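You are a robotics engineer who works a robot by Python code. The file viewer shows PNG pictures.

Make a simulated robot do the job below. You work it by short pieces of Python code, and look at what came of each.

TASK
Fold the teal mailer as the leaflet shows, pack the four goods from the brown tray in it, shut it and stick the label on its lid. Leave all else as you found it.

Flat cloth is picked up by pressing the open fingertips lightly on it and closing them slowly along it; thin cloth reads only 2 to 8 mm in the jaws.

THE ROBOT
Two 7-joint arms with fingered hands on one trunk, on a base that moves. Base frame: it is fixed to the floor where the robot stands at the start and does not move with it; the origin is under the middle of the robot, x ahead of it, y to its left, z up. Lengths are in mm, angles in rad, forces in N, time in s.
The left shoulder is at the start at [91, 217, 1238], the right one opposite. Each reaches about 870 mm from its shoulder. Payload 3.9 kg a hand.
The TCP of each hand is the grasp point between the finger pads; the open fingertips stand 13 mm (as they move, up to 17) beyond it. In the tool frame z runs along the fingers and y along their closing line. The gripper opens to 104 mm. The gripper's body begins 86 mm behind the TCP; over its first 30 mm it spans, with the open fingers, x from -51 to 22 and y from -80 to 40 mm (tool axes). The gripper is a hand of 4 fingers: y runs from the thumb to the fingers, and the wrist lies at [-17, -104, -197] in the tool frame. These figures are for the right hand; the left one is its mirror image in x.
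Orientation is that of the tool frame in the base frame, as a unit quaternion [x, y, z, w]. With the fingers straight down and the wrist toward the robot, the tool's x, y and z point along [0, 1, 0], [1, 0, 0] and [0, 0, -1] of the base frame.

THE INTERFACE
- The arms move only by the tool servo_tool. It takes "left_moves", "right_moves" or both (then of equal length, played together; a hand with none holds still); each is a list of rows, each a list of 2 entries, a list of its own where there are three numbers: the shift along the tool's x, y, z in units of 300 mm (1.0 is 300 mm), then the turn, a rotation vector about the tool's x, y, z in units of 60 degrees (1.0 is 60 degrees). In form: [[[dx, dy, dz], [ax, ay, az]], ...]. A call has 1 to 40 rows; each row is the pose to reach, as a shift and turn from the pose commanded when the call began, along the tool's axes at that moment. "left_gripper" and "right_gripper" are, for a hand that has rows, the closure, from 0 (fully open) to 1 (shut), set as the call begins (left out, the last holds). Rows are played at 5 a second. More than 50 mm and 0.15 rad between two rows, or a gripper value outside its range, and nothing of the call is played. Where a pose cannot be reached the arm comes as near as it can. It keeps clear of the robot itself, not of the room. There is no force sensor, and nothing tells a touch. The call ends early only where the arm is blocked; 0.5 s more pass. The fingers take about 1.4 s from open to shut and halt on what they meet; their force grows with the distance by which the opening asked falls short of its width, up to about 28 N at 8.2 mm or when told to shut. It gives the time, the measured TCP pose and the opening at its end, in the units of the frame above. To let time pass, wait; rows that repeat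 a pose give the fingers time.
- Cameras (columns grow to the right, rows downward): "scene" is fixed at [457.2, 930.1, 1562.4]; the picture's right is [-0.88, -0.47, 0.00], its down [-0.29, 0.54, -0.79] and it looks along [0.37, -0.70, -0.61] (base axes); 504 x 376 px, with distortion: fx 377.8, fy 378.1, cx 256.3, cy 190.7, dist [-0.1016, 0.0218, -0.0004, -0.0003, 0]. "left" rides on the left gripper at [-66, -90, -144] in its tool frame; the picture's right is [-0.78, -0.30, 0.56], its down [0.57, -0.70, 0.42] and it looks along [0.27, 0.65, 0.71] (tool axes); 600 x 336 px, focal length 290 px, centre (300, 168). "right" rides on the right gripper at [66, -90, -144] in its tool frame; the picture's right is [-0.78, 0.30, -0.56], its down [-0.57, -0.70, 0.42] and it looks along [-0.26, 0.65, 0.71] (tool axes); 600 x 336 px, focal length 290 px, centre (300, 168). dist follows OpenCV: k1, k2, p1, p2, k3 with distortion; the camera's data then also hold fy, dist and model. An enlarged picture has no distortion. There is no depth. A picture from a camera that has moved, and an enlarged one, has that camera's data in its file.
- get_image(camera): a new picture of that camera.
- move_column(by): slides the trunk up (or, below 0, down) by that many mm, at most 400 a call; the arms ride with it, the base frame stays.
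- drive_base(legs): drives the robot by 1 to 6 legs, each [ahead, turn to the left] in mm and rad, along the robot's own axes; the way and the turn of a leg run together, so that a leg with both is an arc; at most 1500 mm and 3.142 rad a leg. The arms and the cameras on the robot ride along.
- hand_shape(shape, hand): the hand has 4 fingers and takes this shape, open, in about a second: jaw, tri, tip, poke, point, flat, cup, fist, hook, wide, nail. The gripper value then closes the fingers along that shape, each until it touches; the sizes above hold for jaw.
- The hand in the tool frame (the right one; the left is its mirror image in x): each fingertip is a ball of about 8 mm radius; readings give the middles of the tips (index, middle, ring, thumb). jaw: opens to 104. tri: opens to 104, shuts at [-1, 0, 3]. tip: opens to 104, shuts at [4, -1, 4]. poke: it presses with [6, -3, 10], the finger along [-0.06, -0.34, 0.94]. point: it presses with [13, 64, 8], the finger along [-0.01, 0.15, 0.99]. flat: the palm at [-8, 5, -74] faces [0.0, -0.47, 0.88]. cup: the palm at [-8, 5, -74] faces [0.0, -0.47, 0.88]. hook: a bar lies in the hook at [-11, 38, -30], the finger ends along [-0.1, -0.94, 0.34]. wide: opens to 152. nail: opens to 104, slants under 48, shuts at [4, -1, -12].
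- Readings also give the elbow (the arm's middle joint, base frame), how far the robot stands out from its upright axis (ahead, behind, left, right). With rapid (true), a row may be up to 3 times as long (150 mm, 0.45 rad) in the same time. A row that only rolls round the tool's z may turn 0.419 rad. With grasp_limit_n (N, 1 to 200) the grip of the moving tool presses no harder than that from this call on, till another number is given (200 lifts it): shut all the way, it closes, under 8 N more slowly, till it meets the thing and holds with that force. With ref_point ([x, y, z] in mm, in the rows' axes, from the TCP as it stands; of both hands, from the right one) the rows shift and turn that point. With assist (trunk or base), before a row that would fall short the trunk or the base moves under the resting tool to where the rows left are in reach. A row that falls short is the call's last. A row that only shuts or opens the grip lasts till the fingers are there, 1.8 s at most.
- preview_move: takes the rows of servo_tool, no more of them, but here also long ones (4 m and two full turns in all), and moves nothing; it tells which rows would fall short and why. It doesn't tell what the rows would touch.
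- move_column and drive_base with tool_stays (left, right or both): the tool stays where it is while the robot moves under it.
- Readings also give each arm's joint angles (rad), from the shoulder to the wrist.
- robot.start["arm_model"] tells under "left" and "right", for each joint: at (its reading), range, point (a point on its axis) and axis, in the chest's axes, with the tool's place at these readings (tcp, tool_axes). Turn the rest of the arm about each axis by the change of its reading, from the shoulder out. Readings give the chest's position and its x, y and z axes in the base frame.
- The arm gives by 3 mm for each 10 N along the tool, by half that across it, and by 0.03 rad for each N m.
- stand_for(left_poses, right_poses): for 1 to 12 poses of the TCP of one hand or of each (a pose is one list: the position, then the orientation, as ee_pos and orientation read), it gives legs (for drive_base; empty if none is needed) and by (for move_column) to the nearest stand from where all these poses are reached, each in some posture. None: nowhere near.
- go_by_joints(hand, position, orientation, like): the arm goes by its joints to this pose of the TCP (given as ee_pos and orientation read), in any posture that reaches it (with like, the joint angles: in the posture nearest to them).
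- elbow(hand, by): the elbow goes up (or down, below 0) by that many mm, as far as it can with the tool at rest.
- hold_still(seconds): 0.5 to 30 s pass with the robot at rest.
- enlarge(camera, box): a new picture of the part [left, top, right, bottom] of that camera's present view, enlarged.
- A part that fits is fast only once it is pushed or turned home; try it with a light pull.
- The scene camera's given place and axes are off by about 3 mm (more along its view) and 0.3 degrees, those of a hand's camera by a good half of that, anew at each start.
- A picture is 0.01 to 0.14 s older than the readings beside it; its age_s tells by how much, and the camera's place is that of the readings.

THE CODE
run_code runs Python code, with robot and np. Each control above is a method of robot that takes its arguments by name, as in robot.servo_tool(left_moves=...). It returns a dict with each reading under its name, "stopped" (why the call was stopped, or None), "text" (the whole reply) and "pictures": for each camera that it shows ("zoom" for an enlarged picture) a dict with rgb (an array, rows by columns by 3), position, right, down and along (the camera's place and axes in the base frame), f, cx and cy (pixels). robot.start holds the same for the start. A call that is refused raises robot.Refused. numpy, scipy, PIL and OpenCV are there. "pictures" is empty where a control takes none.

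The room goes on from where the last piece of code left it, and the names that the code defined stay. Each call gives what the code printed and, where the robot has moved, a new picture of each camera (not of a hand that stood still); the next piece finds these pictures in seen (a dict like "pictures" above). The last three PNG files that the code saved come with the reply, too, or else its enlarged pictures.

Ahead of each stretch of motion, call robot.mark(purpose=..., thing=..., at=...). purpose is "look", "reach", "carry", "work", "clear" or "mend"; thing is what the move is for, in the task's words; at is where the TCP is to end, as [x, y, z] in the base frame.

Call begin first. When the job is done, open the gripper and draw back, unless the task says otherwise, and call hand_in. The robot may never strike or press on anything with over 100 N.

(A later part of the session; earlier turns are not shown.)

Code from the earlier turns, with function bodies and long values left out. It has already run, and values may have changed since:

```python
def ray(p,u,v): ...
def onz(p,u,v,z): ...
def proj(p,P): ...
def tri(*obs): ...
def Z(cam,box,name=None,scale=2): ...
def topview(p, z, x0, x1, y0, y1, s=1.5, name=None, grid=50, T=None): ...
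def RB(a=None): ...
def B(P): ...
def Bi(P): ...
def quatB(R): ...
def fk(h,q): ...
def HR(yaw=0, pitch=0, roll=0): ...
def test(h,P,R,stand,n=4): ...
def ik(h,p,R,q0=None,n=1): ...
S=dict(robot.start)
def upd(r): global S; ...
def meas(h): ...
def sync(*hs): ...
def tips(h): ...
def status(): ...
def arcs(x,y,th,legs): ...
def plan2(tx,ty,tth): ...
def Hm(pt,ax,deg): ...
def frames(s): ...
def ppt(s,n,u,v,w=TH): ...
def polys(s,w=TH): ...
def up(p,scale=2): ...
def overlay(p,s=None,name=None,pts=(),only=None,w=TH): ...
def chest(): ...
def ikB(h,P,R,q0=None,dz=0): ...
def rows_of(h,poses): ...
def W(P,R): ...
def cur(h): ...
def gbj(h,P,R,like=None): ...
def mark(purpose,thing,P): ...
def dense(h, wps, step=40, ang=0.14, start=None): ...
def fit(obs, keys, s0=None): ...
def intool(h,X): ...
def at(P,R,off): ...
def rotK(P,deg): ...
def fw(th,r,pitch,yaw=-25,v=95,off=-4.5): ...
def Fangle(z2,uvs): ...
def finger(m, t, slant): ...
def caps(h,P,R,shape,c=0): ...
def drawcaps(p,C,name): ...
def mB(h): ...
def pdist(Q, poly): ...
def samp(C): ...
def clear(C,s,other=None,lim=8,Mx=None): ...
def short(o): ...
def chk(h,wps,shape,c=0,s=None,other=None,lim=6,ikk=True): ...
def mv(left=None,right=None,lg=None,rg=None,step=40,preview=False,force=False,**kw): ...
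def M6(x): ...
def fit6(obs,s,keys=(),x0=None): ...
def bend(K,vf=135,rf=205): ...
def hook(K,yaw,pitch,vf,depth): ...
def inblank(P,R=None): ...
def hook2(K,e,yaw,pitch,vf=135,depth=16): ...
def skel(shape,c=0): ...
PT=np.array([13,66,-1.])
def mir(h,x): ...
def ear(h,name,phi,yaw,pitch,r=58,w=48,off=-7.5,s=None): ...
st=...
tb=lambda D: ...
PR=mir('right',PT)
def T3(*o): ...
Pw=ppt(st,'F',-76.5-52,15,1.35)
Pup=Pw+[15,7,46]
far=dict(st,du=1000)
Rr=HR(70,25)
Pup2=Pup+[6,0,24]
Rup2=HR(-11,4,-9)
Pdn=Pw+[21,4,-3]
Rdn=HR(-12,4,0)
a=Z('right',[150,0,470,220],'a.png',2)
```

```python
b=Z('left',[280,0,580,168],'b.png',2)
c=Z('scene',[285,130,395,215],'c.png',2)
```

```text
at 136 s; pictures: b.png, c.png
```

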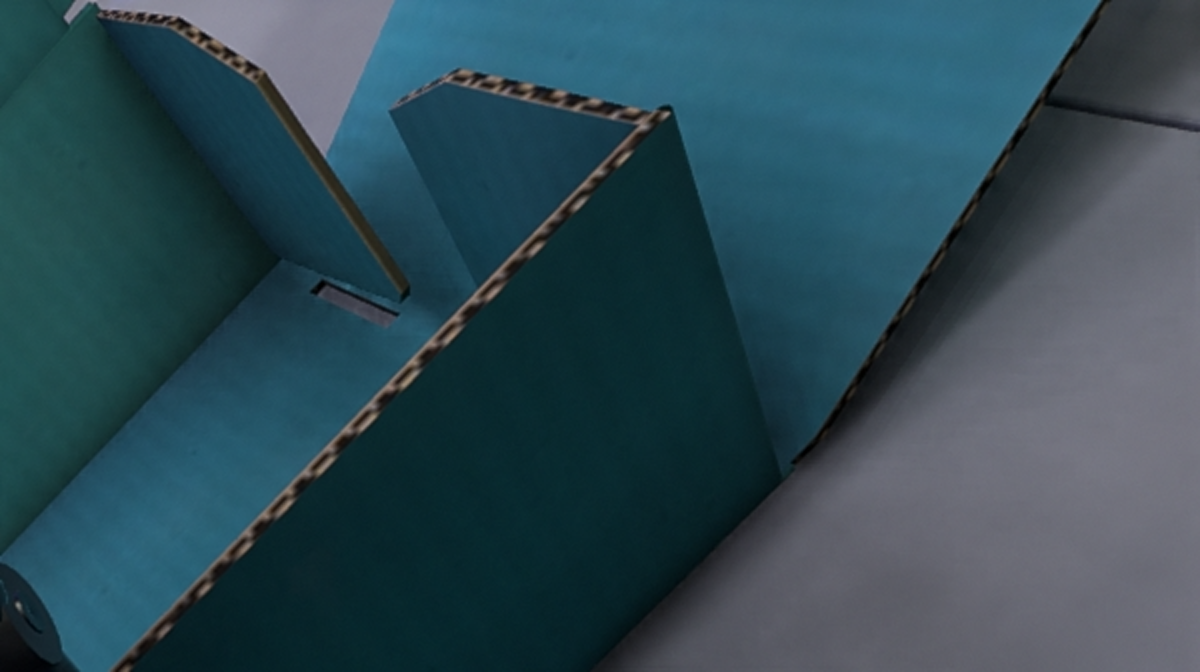

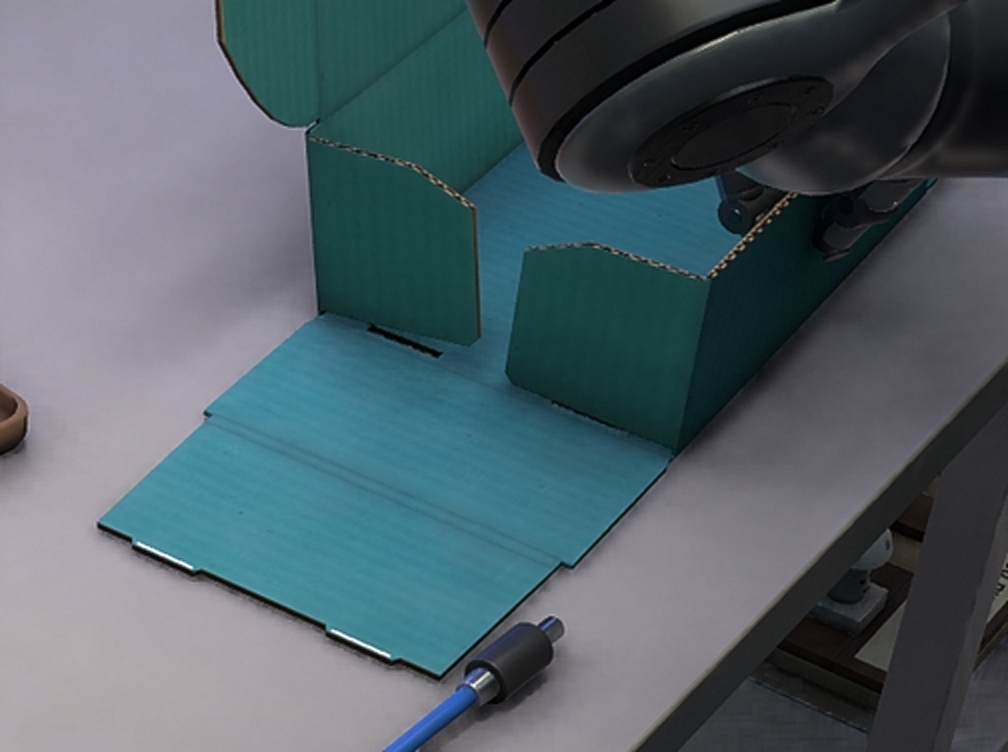

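```python
obs=[(c,(98,523),'IL',(71,287.5)),(c,(441,675),'IL',(-71,287.5)),(c,(205,411),'SL',(78,203)),(c,(571,566),'SL',(-78,203)),(c,(672,456),'SL',(-78,121.5)),
(b,(793,462),'SR',(-78,-121.5)),(a,(338,329),'SR',(-78,-121.5)),(a,(420,362),'SR',(-78,-203)),(a,(657,318),'IR',(-71,-287.5)),(a,(436,371),'IR',(-74,-209.5)),
(b,(669,108),'F',(-157.5,-118,0)),(a,(602,304),'FR',(-140,-190.5)),(b,(391,110),'FR',(-140,-190.5)),(a,(655,294),'KR',(140,-190.5)),(b,(262,73),'KR',(140,-190.5)),(a,(1147,251),'WR',(275,-181.5)),(c,(308,135),'K',(157.5,118)),(c,(474,207),'KL',(140,190.5)),(c,(525,250),'FL',(-140,190.5)),(c,(708,279),'F',(-157.5,118,0))]
ks=['F','K','FR','KR','KL','FL','LID','SR','IR']
Mx,s6=fit6(obs,dict(st,AR=10,SR=20,IR=10),ks,x0=None)
print({k:round(float(s6[k]),1) for k in ks})
for u in (-71,-45,0,71): print(u,np.round((Mx@frames(s6)['IR']@[u,-287.5,0,1])[:3],1),np.round((Mx@frames(s6)['base']@[u,-121.5,0,1])[:3],1))
```

```text
[-13.1  17.   -0.5   0.1   0.4   2.   91.   79.6  85.3  92.3  87.1  91.5   1.6  25.3  10.5] [0.9 0.7 1.  0.5 1.2 2.5 1.2 0.7 0.4 1.6 0.7 0.8 0.3 0.7 0.2 0.1 0.7 0.2 0.8 1.3]
{'F': 91.0, 'K': 79.6, 'FR': 85.3, 'KR': 92.3, 'KL': 87.1, 'FL': 91.5, 'LID': 1.6, 'SR': 25.3, 'IR': 10.5}
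-71 [ -74.2 -241.5   94.4] [ -79.7 -106.9   -0.3]
-45 [ -48.2 -240.6   94.2] [ -53.7 -106.    -0.4]
0 [  -3.3 -239.    93.9] [  -8.8 -104.4   -0.8]
71 [  67.7 -236.4   93.4] [  62.2 -101.9   -1.3]
at 136 s; pictures: none, as the robot has not moved
```

```python
st.update({k:float(s6[k]) for k in ks}); st.update(du=-13.1,dv=17,da=2,AR=10)
def side(h,Sg,AI,yaw,pitch,r=50,u=-45,off=None,s=None,tip=-7.5):
    n='R' if h=='right' else 'L'; g=-1 if h=='right' else 1
    s=dict(s or st); s['S'+n]=Sg; s['A'+n]=AI/2; s['I'+n]=AI/2
    R=HR(yaw,pitch); P=ppt(s,'I'+n,u,g*(209.5+r),tip)
    return (at(P,R,mir(h,PT if off is None else off)),R),s,P
W_=[side('right',Sg,AI,y,25,r) for Sg,AI,y,r in((36,22,74,47),(50,24,78,50),(64,26,82,52),(78,28,86,54),(90,30,90,55))]
oth=caps('left',*cur('left'),'jaw',1)
chk('right',[w[0] for w in W_],'point',0,[w[1] for w in W_],oth,lim=12)
print([np.round(w[2]).tolist() for w in W_])
```

```text
0 [ -54. -270.   60.] ik0.0 q[0.4, 1.4, -1.4, 1.5, 0.0, 0.9, 0.6] f01|IR:-1.5 f02|IR:0.0 f00|IR:10.6
1 [ -51. -245.   86.] ik0.0 q[0.4, 1.5, -1.4, 1.6, -0.0, 0.9, 0.7] f02|IR:0.1 f01|IR:3.2
2 [ -48. -213.  104.] ik0.0 q[0.5, 1.5, -1.4, 1.6, -0.1, 0.9, 0.8] f02|IR:0.1 f01|IR:7.5
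3 [ -45. -177.  113.] ik0.0 q[0.6, 1.4, -1.4, 1.7, -0.2, 0.9, 0.8] f02|IR:0.1 f01|IR:11.0
4 [ -42. -144.  113.] ik0.0 q[0.6, 1.4, -1.4, 1.7, -0.3, 0.9, 0.9] f02|IR:0.1
[[-50.0, -209.0, 89.0], [-51.0, -184.0, 115.0], [-52.0, -152.0, 133.0], [-53.0, -116.0, 142.0], [-55.0, -85.0, 141.0]]
at 136 s; pictures: none, as the robot has not moved
```

```python
Pdn2=Pdn+[-2.5,0,-1.5]
mark('work','right side wall of the mailer',W_[-1][0][0])
mv(right=[w[0] for w in W_],left=[(Pdn2,Rdn,2)],step=28)
status()
a=Z('right',[150,0,470,220],'a.png',2)
b=Z('left',[250,0,550,168],'b.png',2)
c=Z('scene',[285,110,415,215],'c.png',2)
```

```text
TEXT ["left joints allow a turn about the tool's z of: [4.014, -1.047]"]
t 138.2 stopped None base [261.1, -110.6, -0.226] chest [-447.84   58.63  510.3 ]
left jaw w 0.1 tcp [-90.86  26.44  50.4 ] meas-cmd [ 0.15 -1.24  1.69] [-0.14 -0.3   0.08] q [ 0.77  0.62 -1.82  2.04 -0.15 -1.38  1.87] elb [-166.  398.  333.]
   tips [[-83.0, 17.1, 48.3], [-84.0, 36.1, 47.2], [-83.8, 55.4, 51.7], [-96.8, 27.2, 47.2]]
right point w 0.0 tcp [ -42.11 -145.15  113.1 ] meas-cmd [-0.53 -1.14  0.49] [-0.01 -0.18  0.18] q [ 0.6   1.37 -1.42  1.66 -0.28  0.87  0.89] elb [-277. -436.  460.]
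   tips [[-56.3, -87.8, 139.9], [-30.6, -176.0, 161.1], [-11.7, -179.5, 164.1], [-62.0, -129.0, 149.7]]
at 138 s; pictures: scene, right, a.png, b.png, c.png
```

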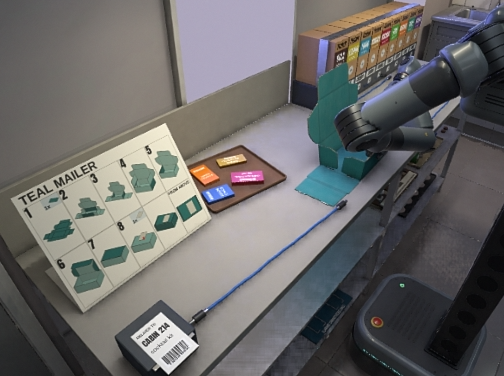

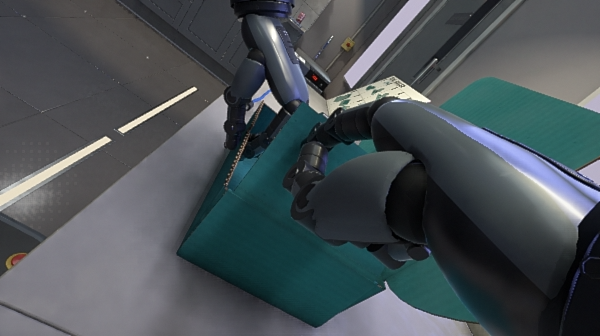

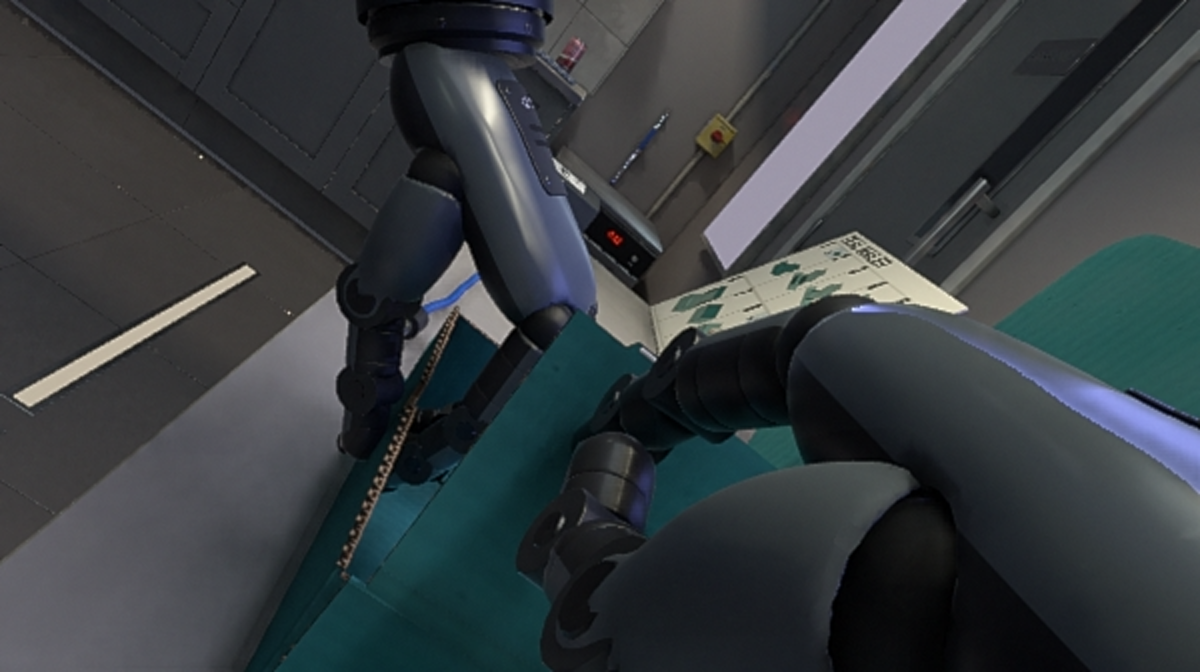

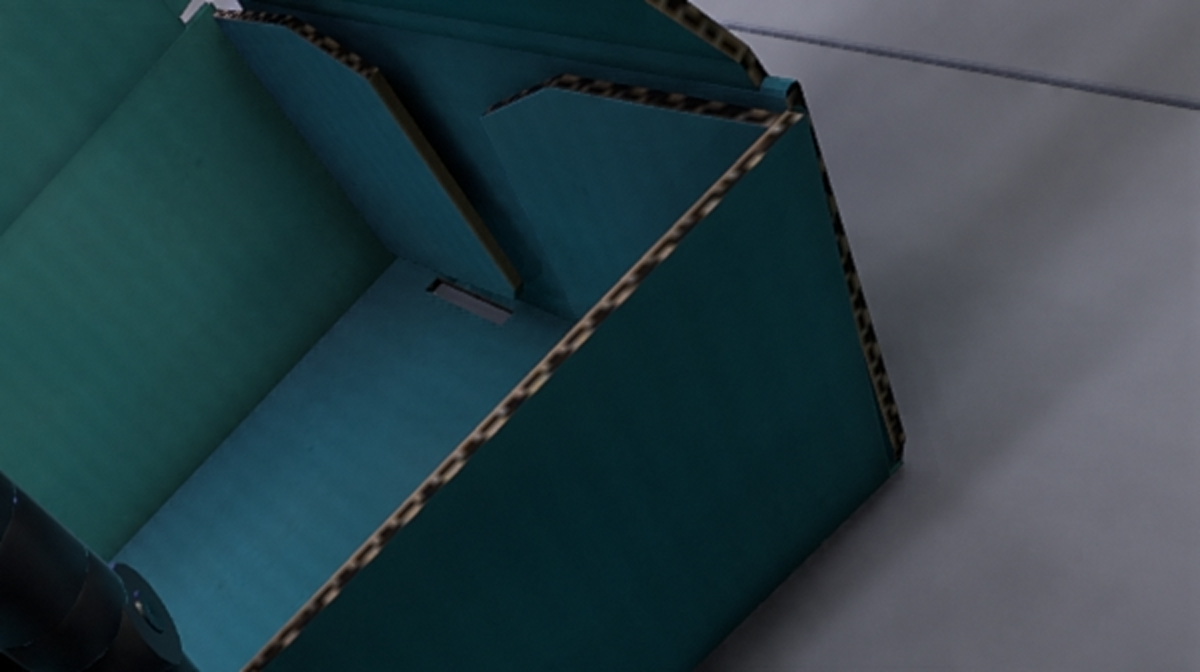

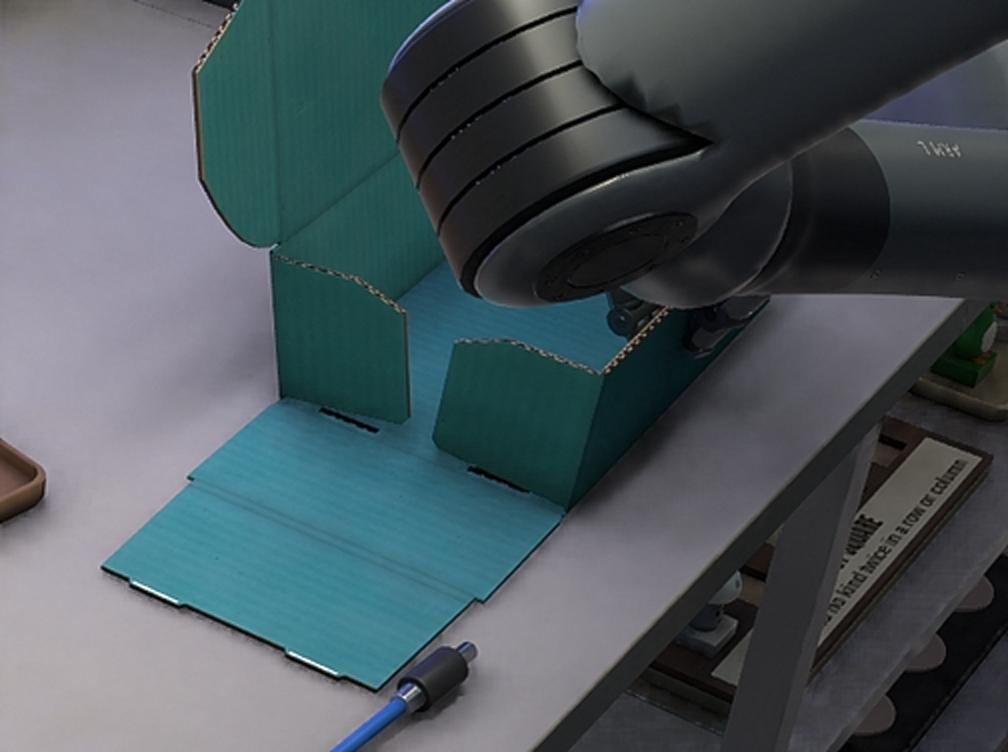

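```python
st.update(SR=90,AR=15,IR=15,F=87,FR=90,KR=91)
def jtip(c): # index, middle, thumb (right hand tool frame)
    op=104*(1-c); z=3.5+4.5*np.sin(np.pi*c)
    return np.array([12-5*c,8+op/2*.98,z]),np.array([0,-8.5-op/2*.99,z-1.5])
def roll(h,AI,c,pitch,r=55,u=-42,Sg=90,yaw=None):
    g=1 if h=='right' else -1
    yaw=(g*90+st['da']) if yaw is None else yaw
    wp,s,P=side(h,Sg,AI,yaw,pitch,r,u,jtip(c)[0],tip=-8)
    th=wp[0]+wp[1]@mir(h,jtip(c)[1]); Mi=np.linalg.inv(frames(s)['base'])
    return wp,s,(Mi@np.r_[P,1])[:3].round(),(Mi@np.r_[th,1])[:3].round()
for AI,c,p in((45,.33,25),(60,.33,25),(75,.33,25),(90,.33,25),(105,.33,22),(105,.45,22),(120,.45,17),(135,.55,12),(150,.66,8),(165,.8,4),(180,.91,0)):
    wp,s,P,th=roll('right',AI,c,p); print(AI,c,p,P,th,end=' ')
    chk('right',[wp],'jaw',c,s,oth,lim=8)
upd(robot.hand_shape(shape='jaw',hand='right')); status()
```

```text
45 0.33 25 [-42. -87. 135.] [ -32. -165.  100.] 0 [ -40. -112.  123.] ik0.0 q[0.7, 1.3, -1.4, 1.7, -0.3, 0.8, 1.0] f12|IR:3.5 f02|IR:4.4 f22|IR:7.3
60 0.33 25 [-42. -75. 124.] [ -32. -153.   90.] 0 [ -41. -101.  113.] ik0.0 q[0.7, 1.3, -1.4, 1.7, -0.3, 0.8, 1.0] f12|IR:3.9 f02|IR:4.6 f22|IR:7.9
75 0.33 25 [-42. -67. 112.] [ -32. -145.   77.] 0 [-41. -92. 100.] ik0.0 q[0.6, 1.3, -1.5, 1.7, -0.3, 0.8, 0.9] f12|IR:4.0 f02|IR:4.6 f22|IR:8.0
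90 0.33 25 [-42. -62.  97.] [ -32. -140.   62.] 0 [-41. -87.  86.] ik0.0 q[0.6, 1.2, -1.5, 1.6, -0.3, 0.8, 0.9] f12|IR:4.0 f02|IR:4.3 f22|IR:7.6
105 0.33 22 [-42. -61.  82.] [ -32. -140.   51.] 0 [-41. -87.  73.] ik0.0 q[0.7, 1.2, -1.5, 1.6, -0.4, 0.7, 1.0] f12|IR:3.7 f02|IR:3.8 f22|IR:6.9
105 0.45 22 [-42. -61.  82.] [ -32. -129.   56.] 0 [-42. -81.  76.] ik0.0 q[0.7, 1.2, -1.5, 1.6, -0.4, 0.7, 1.0] t2|SR:-0.6 t2|FR:2.9 f12|IR:4.1 f02|IR:4.2 f22|IR:7.3
120 0.45 17 [-42. -63.  67.] [ -32. -134.   47.] 0 [-42. -84.  64.] ik0.0 q[0.7, 1.2, -1.5, 1.6, -0.4, 0.7, 1.0] t2|SR:3.7 f12|IR:3.7 f02|IR:3.7 f22|IR:6.4 t2|FR:7.2
135 0.55 12 [-42. -70.  53.] [ -33. -131.   42.] 0 [-42. -86.  55.] ik0.0 q[0.8, 1.2, -1.6, 1.6, -0.5, 0.6, 1.1] t2|SR:1.2 f02|IR:3.0 f12|IR:3.1 t2|FR:4.7 f22|IR:5.3
150 0.66 8 [-42. -79.  42.] [ -33. -131.   36.] 0 [-43. -90.  46.] ik0.0 q[0.8, 1.2, -1.7, 1.6, -0.6, 0.6, 1.2] t2|SR:-0.0 f02|IR:2.0 f12|IR:2.2 t2|FR:3.5 f22|IR:3.7
165 0.8 4 [-42. -92.  33.] [ -34. -129.   32.] 0 [-43. -94.  38.] ik0.0 q[0.9, 1.2, -1.7, 1.6, -0.7, 0.5, 1.3] t2|SR:-2.2 f02|IR:1.1 f12|IR:1.2 t2|FR:1.3 f22|IR:2.0 t1|SR:6.9
180 0.91 0 [ -42. -105.   28.] [ -35. -131.   30.] 0 [ -44. -102.   33.] ik0.0 q[1.0, 1.2, -1.8, 1.6, -0.7, 0.5, 1.4] t2|SR:0.3 f02|IR:0.6 f22|IR:0.7 f12|IR:0.7 f02|FR:3.6 f12|FR:3.7 f22|FR:3.8 t2|FR:3.8 t2|IR:6.8 f02|SR:7.1 f22|SR:7.2 f12|SR:7.2 f22|KR:7.9
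t 139.2 stopped None base [261.1, -110.6, -0.226] chest [-448.01   58.49  510.3 ]
left jaw w 0.1 tcp [-90.84  26.34  50.4 ] meas-cmd [ 0.17 -1.33  1.69] [-0.14 -0.3   0.08] q [ 0.77  0.62 -1.82  2.04 -0.15 -1.38  1.86] elb [-166.  398.  333.]
   tips [[-83.0, 17.0, 48.3], [-83.9, 36.0, 47.2], [-83.8, 55.3, 51.7], [-96.8, 27.1, 47.2]]
right jaw w 95.6 tcp [ -42.17 -146.29  112.7 ] meas-cmd [-0.59 -2.27  0.09] [ 0.1  -0.17  0.19] q [ 0.6   1.37 -1.42  1.66 -0.28  0.87  0.89] elb [-277. -436.  460.]
   tips [[-54.6, -92.4, 134.5], [-32.3, -93.8, 131.9], [-8.6, -99.1, 133.3], [-43.4, -197.0, 86.7]]
at 140 s; pictures: scene
```

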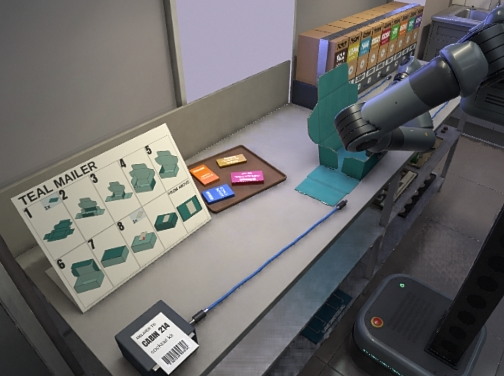

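```python
W_=[roll('right',AI,.38,p) for AI,p in((45,25),(62,25),(80,25),(98,24))]
print([w[3].tolist() for w in W_])
mark('work','right inner wall of the mailer',W_[-1][0][0])
mv(right=[w[0] for w in W_],rg=.38,step=25)
status()
a=Z('right',[120,30,470,336],'a.png',2)
b=Z('left',[250,0,550,168],'b.png',2)
P,R=mB('right'); print([np.round(R.T@(np.array(t)-P),1) for t in tips('right')])
```

```text
[[-32.0, -160.0, 102.0], [-32.0, -147.0, 90.0], [-32.0, -138.0, 74.0], [-32.0, -135.0, 58.0]]
t 141.9 stopped None base [261.1, -110.6, -0.226] chest [-447.96   58.7   510.4 ]
left jaw w 0.1 tcp [-90.72  26.27  50.7 ] meas-cmd [ 0.29 -1.41  1.99] [-0.3  -0.3   0.17] q [ 0.77  0.62 -1.82  2.04 -0.15 -1.38  1.87] elb [-168.  398.  333.]
   tips [[-82.7, 16.8, 47.6], [-83.8, 35.9, 47.5], [-83.7, 55.3, 51.9], [-96.7, 27.0, 47.5]]
right jaw w 63.8 tcp [-42.6  -82.77  80.5 ] meas-cmd [-1.11  1.39  0.57] [0.22 0.01 0.24] q [ 0.66  1.2  -1.49  1.62 -0.33  0.75  0.92] elb [-245. -414.  426.]
   tips [[-53.6, -45.9, 92.4], [-33.7, -44.8, 93.0], [-10.8, -45.4, 97.7], [-40.6, -117.5, 61.2]]
[array([ 9.6, 38.9,  4.5]), array([-10.4,  39.4,   4. ]), array([-33.2,  40. ,  -0.9]), array([ -0.6, -39.6,   3.3])]
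at 142 s; pictures: scene, right, a.png, b.png
```

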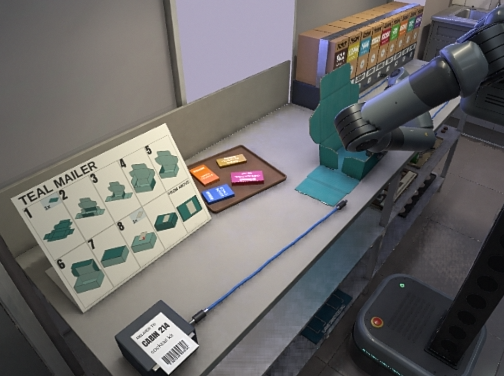

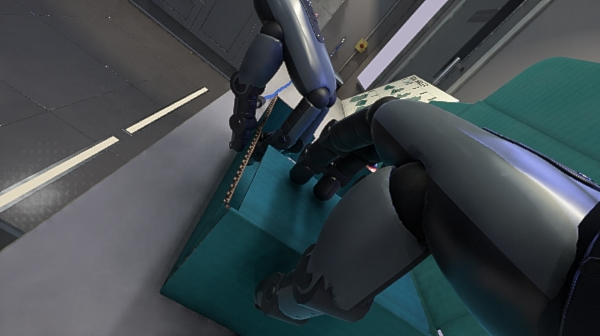

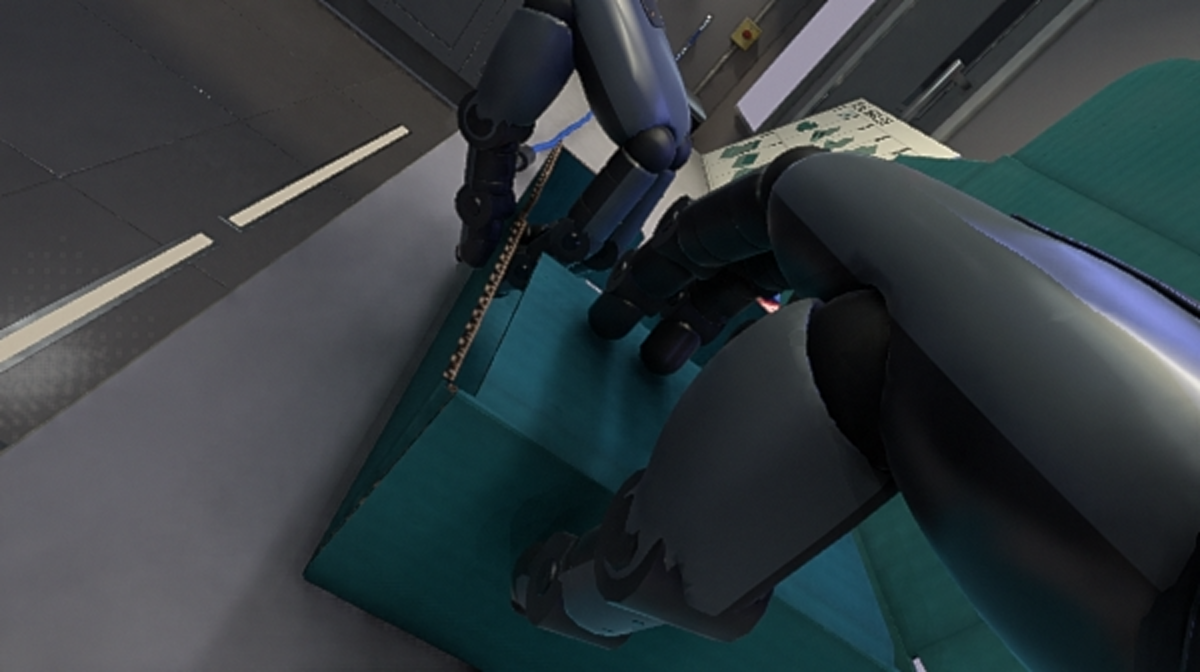

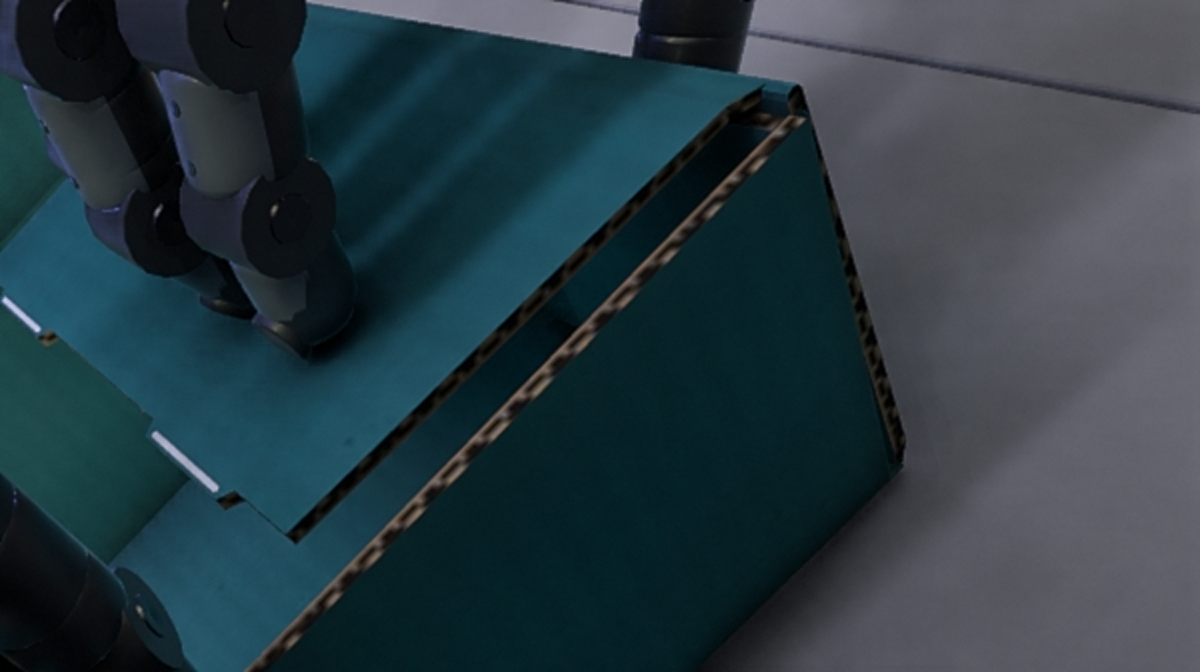

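```python
def jtip(c):
    op=104*(1-c); return np.array([12-5*c,7.5+op/2*.98,4.3]),np.array([0,-8-op/2*.98,3.2])
A1=[roll('right',AI,.47,p) for AI,p in((110,20),(122,16),(134,13))]
A2=[roll('right',AI,.63,p) for AI,p in((146,9),(154,7))]
print([w[3].tolist() for w in A1+A2])
mv(right=[w[0] for w in A1],rg=.47,step=25)
mv(right=[w[0] for w in A2],rg=.63,step=25)
status()
a=Z('right',[120,30,470,336],'a.png',2)
b=Z('left',[250,0,550,168],'b.png',2)
```

```text
[[-32.0, -127.0, 54.0], [-32.0, -131.0, 47.0], [-32.0, -137.0, 40.0], [-33.0, -129.0, 37.0], [-33.0, -135.0, 34.0]]
t 144.4 stopped None base [261.1, -110.6, -0.226] chest [-447.94   57.68  510.6 ]
left jaw w 0.1 tcp [-91.18  26.48  50.7 ] meas-cmd [-0.17 -1.2   1.99] [-0.3  -0.3   0.17] q [ 0.77  0.62 -1.82  2.04 -0.15 -1.38  1.87] elb [-165.  399.  337.]
   tips [[-83.2, 17.0, 47.6], [-83.2, 36.0, 47.6], [-84.7, 54.8, 51.3], [-97.0, 28.0, 48.9]]
right jaw w 48.7 tcp [-43.92 -93.28  39.8 ] meas-cmd [-1.5   0.01 -0.45] [ 0.16 -0.17  0.08] q [ 0.85  1.17 -1.7   1.64 -0.58  0.54  1.2 ] elb [-216. -402.  444.]
   tips [[-55.1, -57.6, 40.3], [-33.9, -57.4, 39.7], [-12.8, -59.2, 43.9], [-43.1, -119.6, 34.1]]
at 145 s; pictures: scene, right, a.png, b.png
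```

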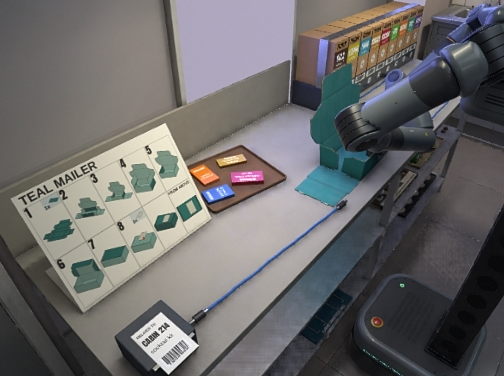

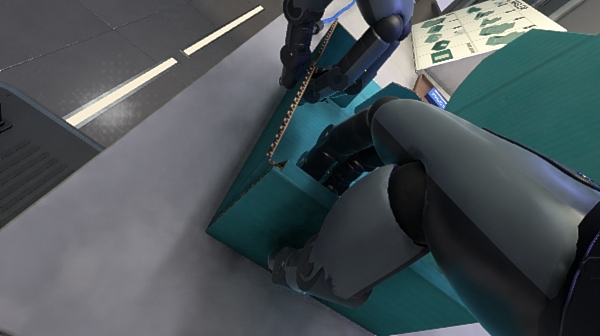

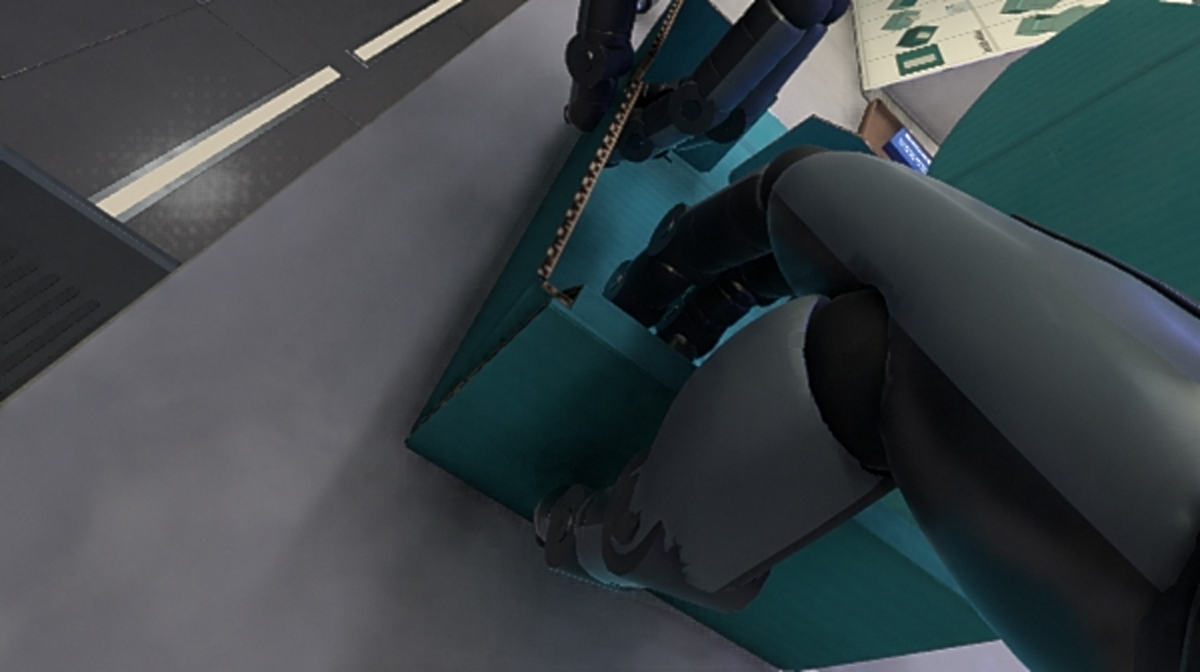

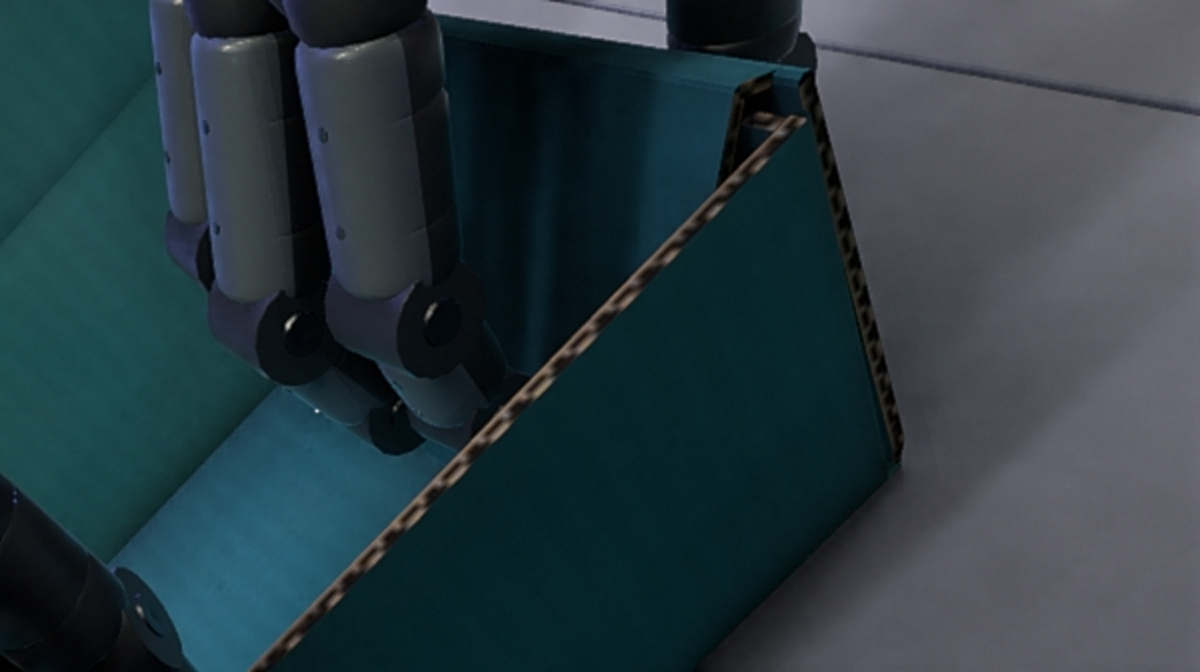

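```python
Pf,Rf=inblank([-35,-117.5,32],HR(90,0))
print(Pf)
mv(right=[(Pf+[0,3,2],HR(92,3),1),(Pf,Rf,1),(Pf,Rf,3)],rg=1,step=25)
status()
a=Z('right',[120,30,470,336],'a.png',2)
b=Z('left',[250,0,550,168],'b.png',2)
```

```text
[ -43.98 -101.65   32.  ]
t 146.7 stopped None base [261.1, -110.6, -0.226] chest [-447.89   57.9   510.6 ]
left jaw w 0.1 tcp [-91.32  25.73  52.  ] meas-cmd [-0.31 -1.95  3.29] [-0.38 -0.22  0.07] q [ 0.77  0.62 -1.82  2.04 -0.15 -1.38  1.87] elb [-165.  399.  337.]
   tips [[-83.3, 16.3, 48.9], [-83.3, 35.3, 48.9], [-84.8, 54.0, 52.6], [-97.5, 25.9, 49.0]]
right jaw w 33.2 tcp [-45.19 -99.79  34.3 ] meas-cmd [-1.21  1.86  2.3 ] [ 0.14 -0.21  0.12] q [ 0.98  1.16 -1.83  1.66 -0.7   0.46  1.37] elb [-197. -393.  463.]
   tips [[-55.1, -73.6, 30.2], [-35.4, -72.7, 31.1], [-14.9, -72.0, 34.6], [-46.7, -113.6, 33.0]]
at 147 s; pictures: scene, right, a.png, b.png
```

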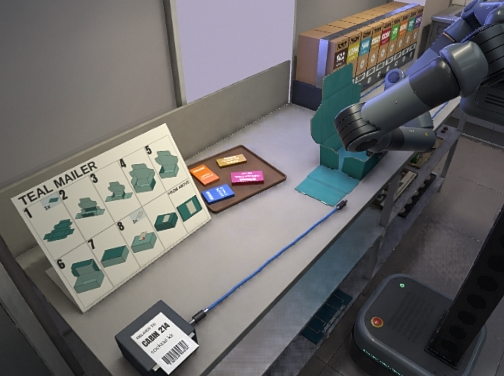

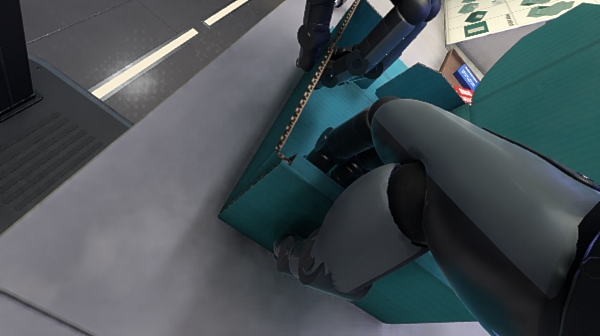

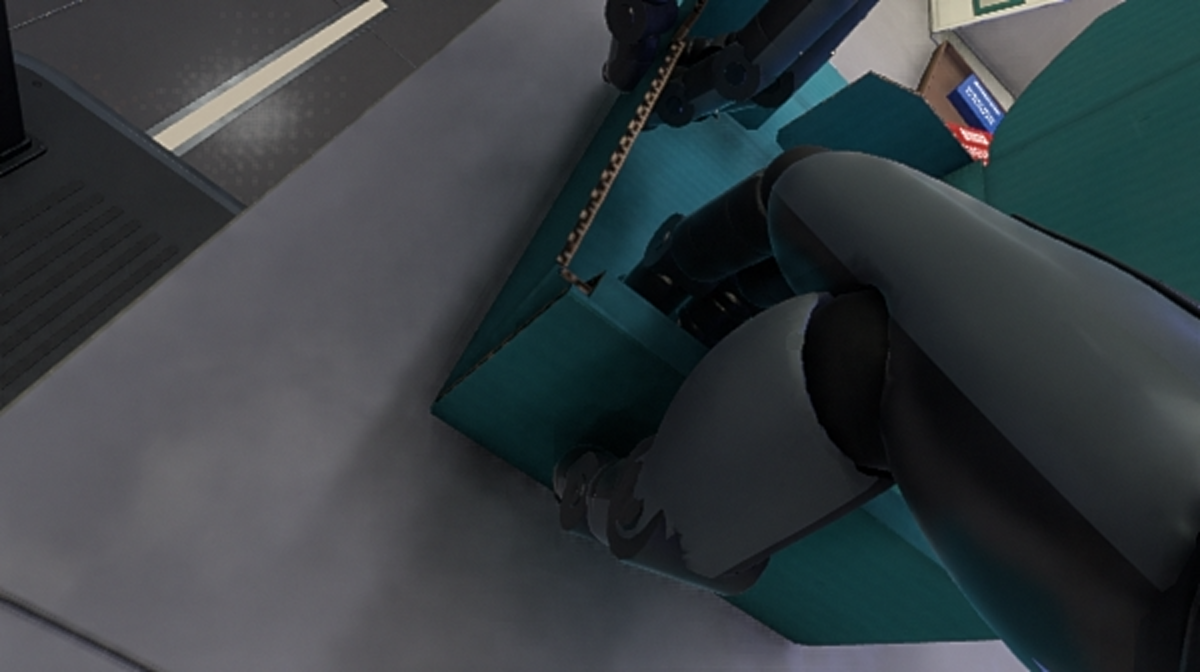

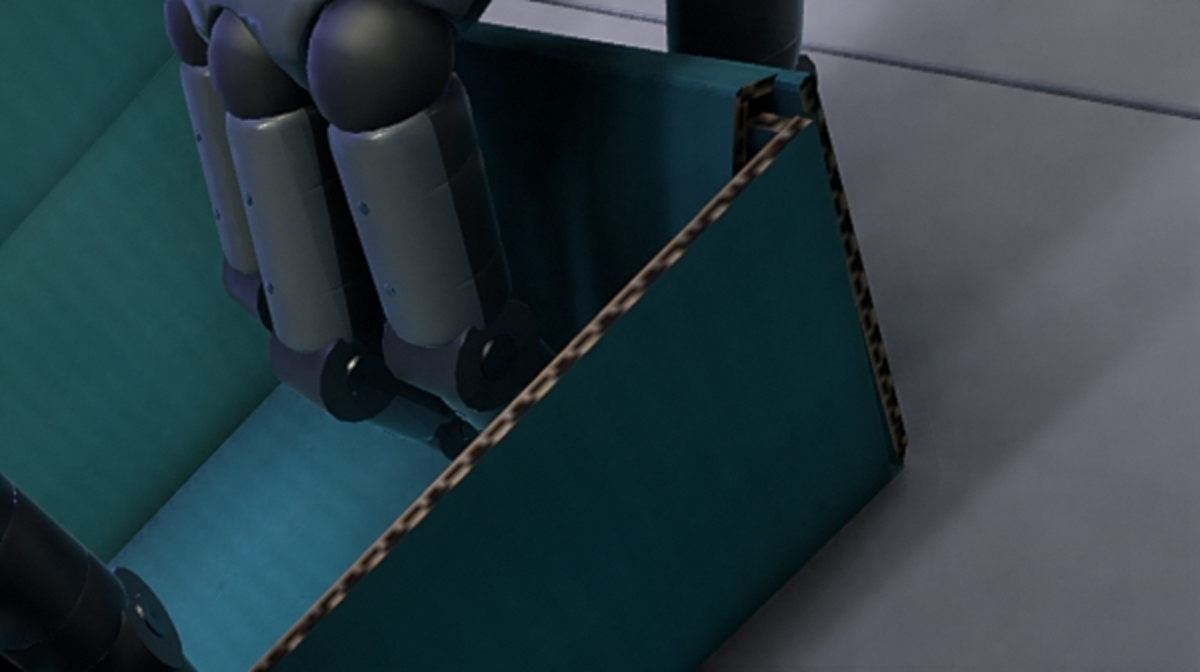

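```python
print(S['text'])
a=Z('left',[410,5,470,55],'a.png',2)
b=Z('right',[255,130,325,190],'b.png',2)
c=Z('left',[310,70,410,135],'c.png',2)
```

```text
clock: 146.7
left_ee_pos: [602.9, -215.4, 874.0]
left_orientation: [0.838, 0.544, 0.018, 0.033]
left_grip_width: 0.1
left_shape: jaw
left_fingertips: [[-7.6, 9.5, 3.9], [11.0, 5.6, 3.5], [29.0, 0.6, -0.7], [-1.1, -6.3, 2.5]]
left_joint angles: [0.768, 0.623, -1.824, 2.035, -0.155, -1.375, 1.866]
left_elbow: [609.4, 164.6, 1158.9]
right_ee_pos: [621.7, -347.8, 856.3]
right_orientation: [0.087, 0.996, 0.001, 0.002]
right_grip_width: 33.2
right_shape: jaw
right_fingertips: [[9.0, 26.5, 4.1], [-10.8, 26.7, 3.3], [-31.3, 26.7, -0.1], [2.0, -13.7, 1.3]]
right_joint angles: [0.979, 1.159, -1.829, 1.66, -0.705, 0.461, 1.37]
right_elbow: [411.7, -602.2, 1285.3]
right joints allow a turn about the tool's z of: [2.443, -4.712]
trunk travel left (down, up): [-785.0, 155.0]
robot x, y, heading: [261.1, -110.6, -0.226]
stands out: [467.0, 240.0, 418.0, 525.0]
chest position: [261.0, -109.2, 1332.6]
chest axes: [[0.9745, -0.2242, 0.0005], [0.2242, 0.9745, -0.0006], [-0.0004, 0.0007, 1.0]]
at 147 s; pictures: a.png, b.png, c.png
```

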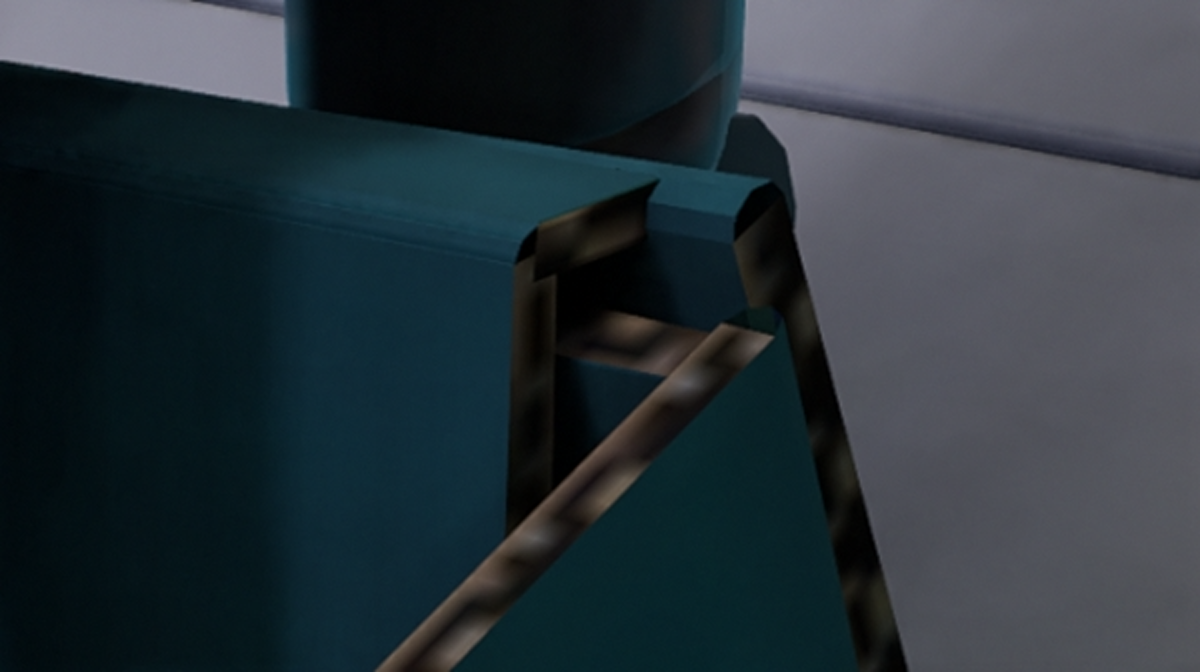

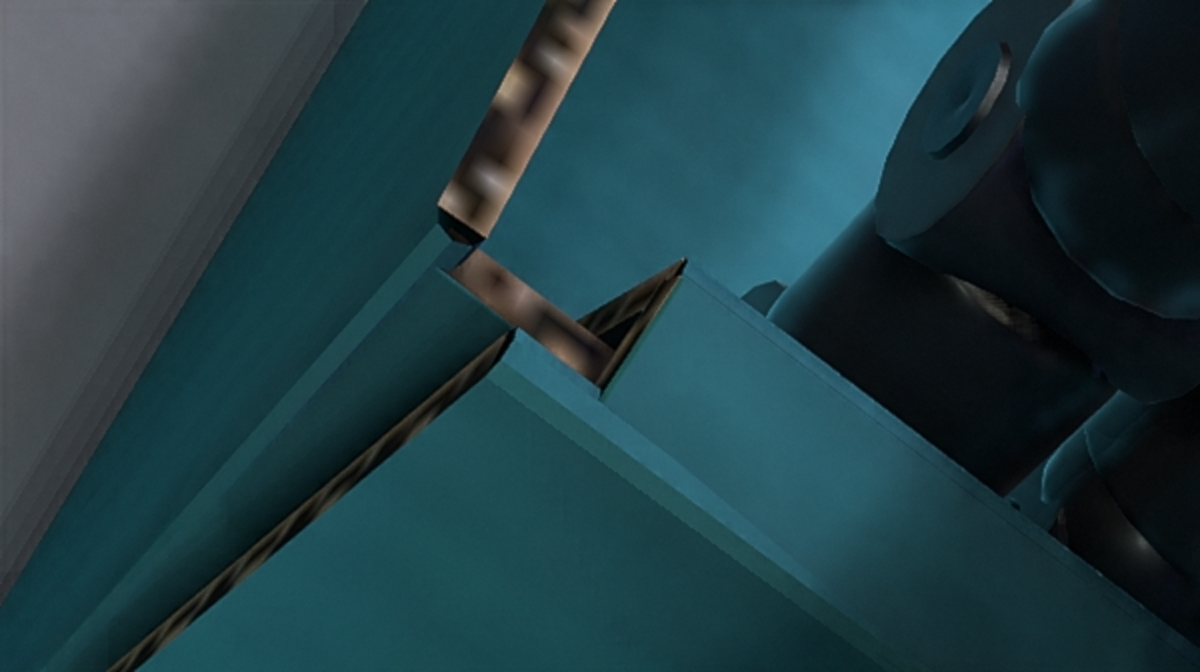

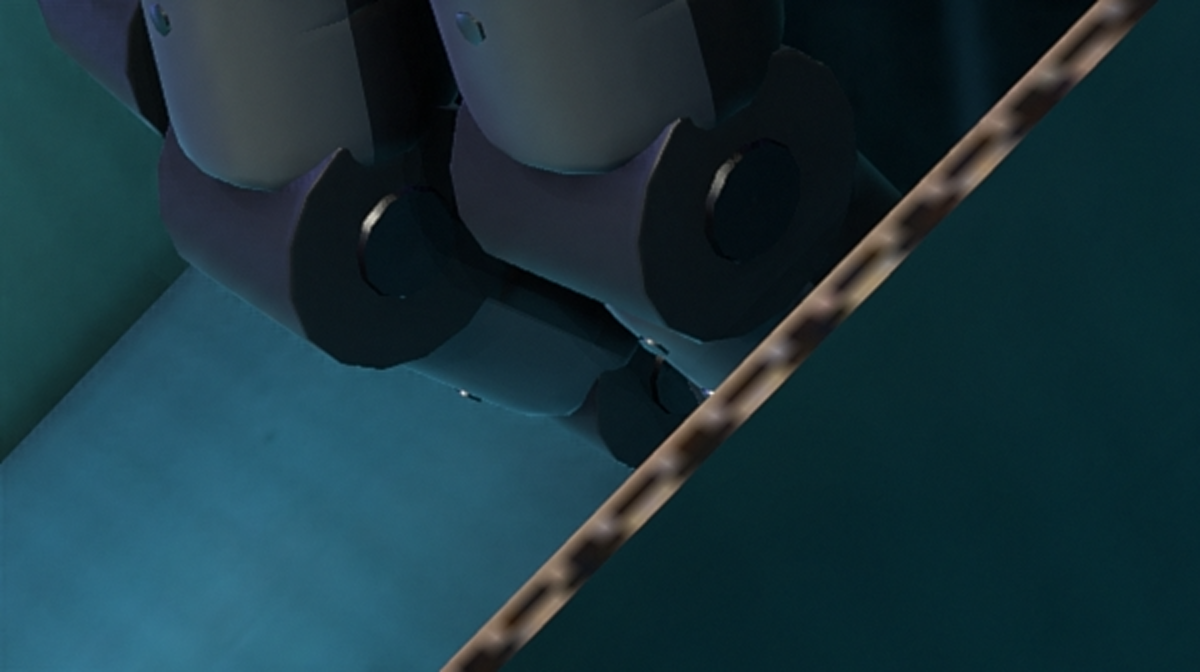

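```python
M0=np.linalg.inv(frames(st)['base'])
T3((a,535,228),(b,684,262)); T3((a,657,181),(b,603,397)); T3((a,770,182),(b,500,352)); T3((a,775,335),(b,438,207)); T3((a,722,325),(b,487,238))
# inner wall front edge as planes
def plane(p,u1,u2):
    o,d1=ray(p,*u1);_,d2=ray(p,*u2);n=np.cross(d1,d2);return n/np.linalg.norm(n)
def edge(p1,e1,p2,e2):
    d=np.cross(plane(p1,*e1),plane(p2,*e2)); d=M0[:3,:3]@RB().T@d; return (d/np.linalg.norm(d)*-np.sign(d[2])).round(3)
print('inner',edge(a,((553,280),(551,490)),b,((680,262),(580,322))))
print('outer',edge(a,((790,215),(905,672)),b,((488,378),(145,672))))
print('front',edge(a,((780,335),(845,672)),b,((438,222),(0,672))))
```

```text
[ -80.9 -101.5   85.2] blank [ -71.9 -116.1   85.2] [1.0, 1.0]
[ -80.3 -107.2   82. ] blank [ -71.5 -121.8   82. ] [0.9, 0.9]
[ -84.8 -108.3   81.7] blank [ -76.  -122.7   81.7] [0.8, 0.8]
[ -89.7 -103.1   80.5] blank [ -80.8 -117.3   80.5] [0.8, 0.8]
[ -87.4 -102.9   80.6] blank [ -78.4 -117.2   80.6] [0.8, 0.8]
inner [ 0.03  0.32 -0.95]
outer [ 0.01  0.01 -1.  ]
front [ 0.04  0.04 -1.  ]
at 147 s; pictures: none, as the robot has not moved
```

```python
mv(right=[(Pf,Rf)],rg=1,grasp_limit_n=200)
status(); print(S['right_fingertips'])
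```

```text
t 147.6 stopped None base [261.1, -110.6, -0.226] chest [-447.87   57.8   510.6 ]
left jaw w 0.1 tcp [-91.2   25.65  52.  ] meas-cmd [-0.19 -2.02  3.29] [-0.3  -0.14  0.07] q [ 0.77  0.62 -1.82  2.04 -0.15 -1.38  1.87] elb [-168.  401.  335.]
   tips [[-85.0, 17.3, 49.2], [-83.2, 35.2, 48.9], [-84.7, 53.9, 52.6], [-97.4, 25.8, 49.1]]
right jaw w 28.5 tcp [ -45.98 -100.37   33.5 ] meas-cmd [-2.    1.28  1.5 ] [ 0.14 -0.21  0.12] q [ 0.98  1.16 -1.83  1.66 -0.71  0.46  1.37] elb [-197. -393.  463.]
   tips [[-55.5, -75.6, 29.9], [-35.6, -74.9, 30.3], [-15.0, -75.1, 34.1], [-45.4, -112.3, 32.1]]
[[8.6, 25.1, 3.6], [-11.3, 25.1, 3.3], [-31.9, 24.1, -0.4], [-0.1, -11.9, 1.4]]
at 148 s; pictures: scene, right
```

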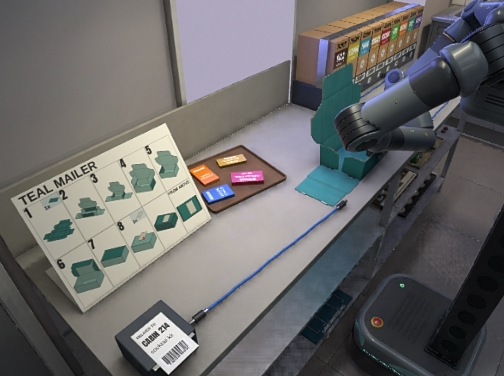

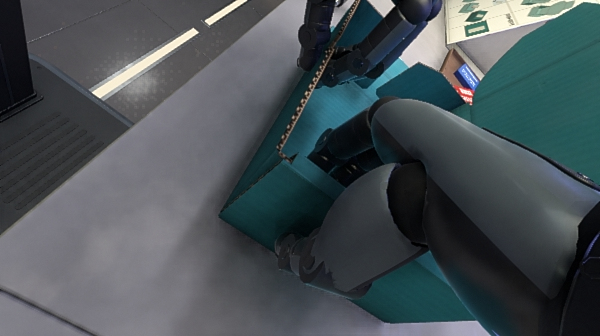

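```python
a=Z('left',[410,5,470,55],'a.png',2)
b=Z('right',[255,130,325,190],'b.png',2)
c=Z('scene',[300,60,430,200],'c.png',2)
```

```text
at 148 s; pictures: a.png, b.png, c.png
```

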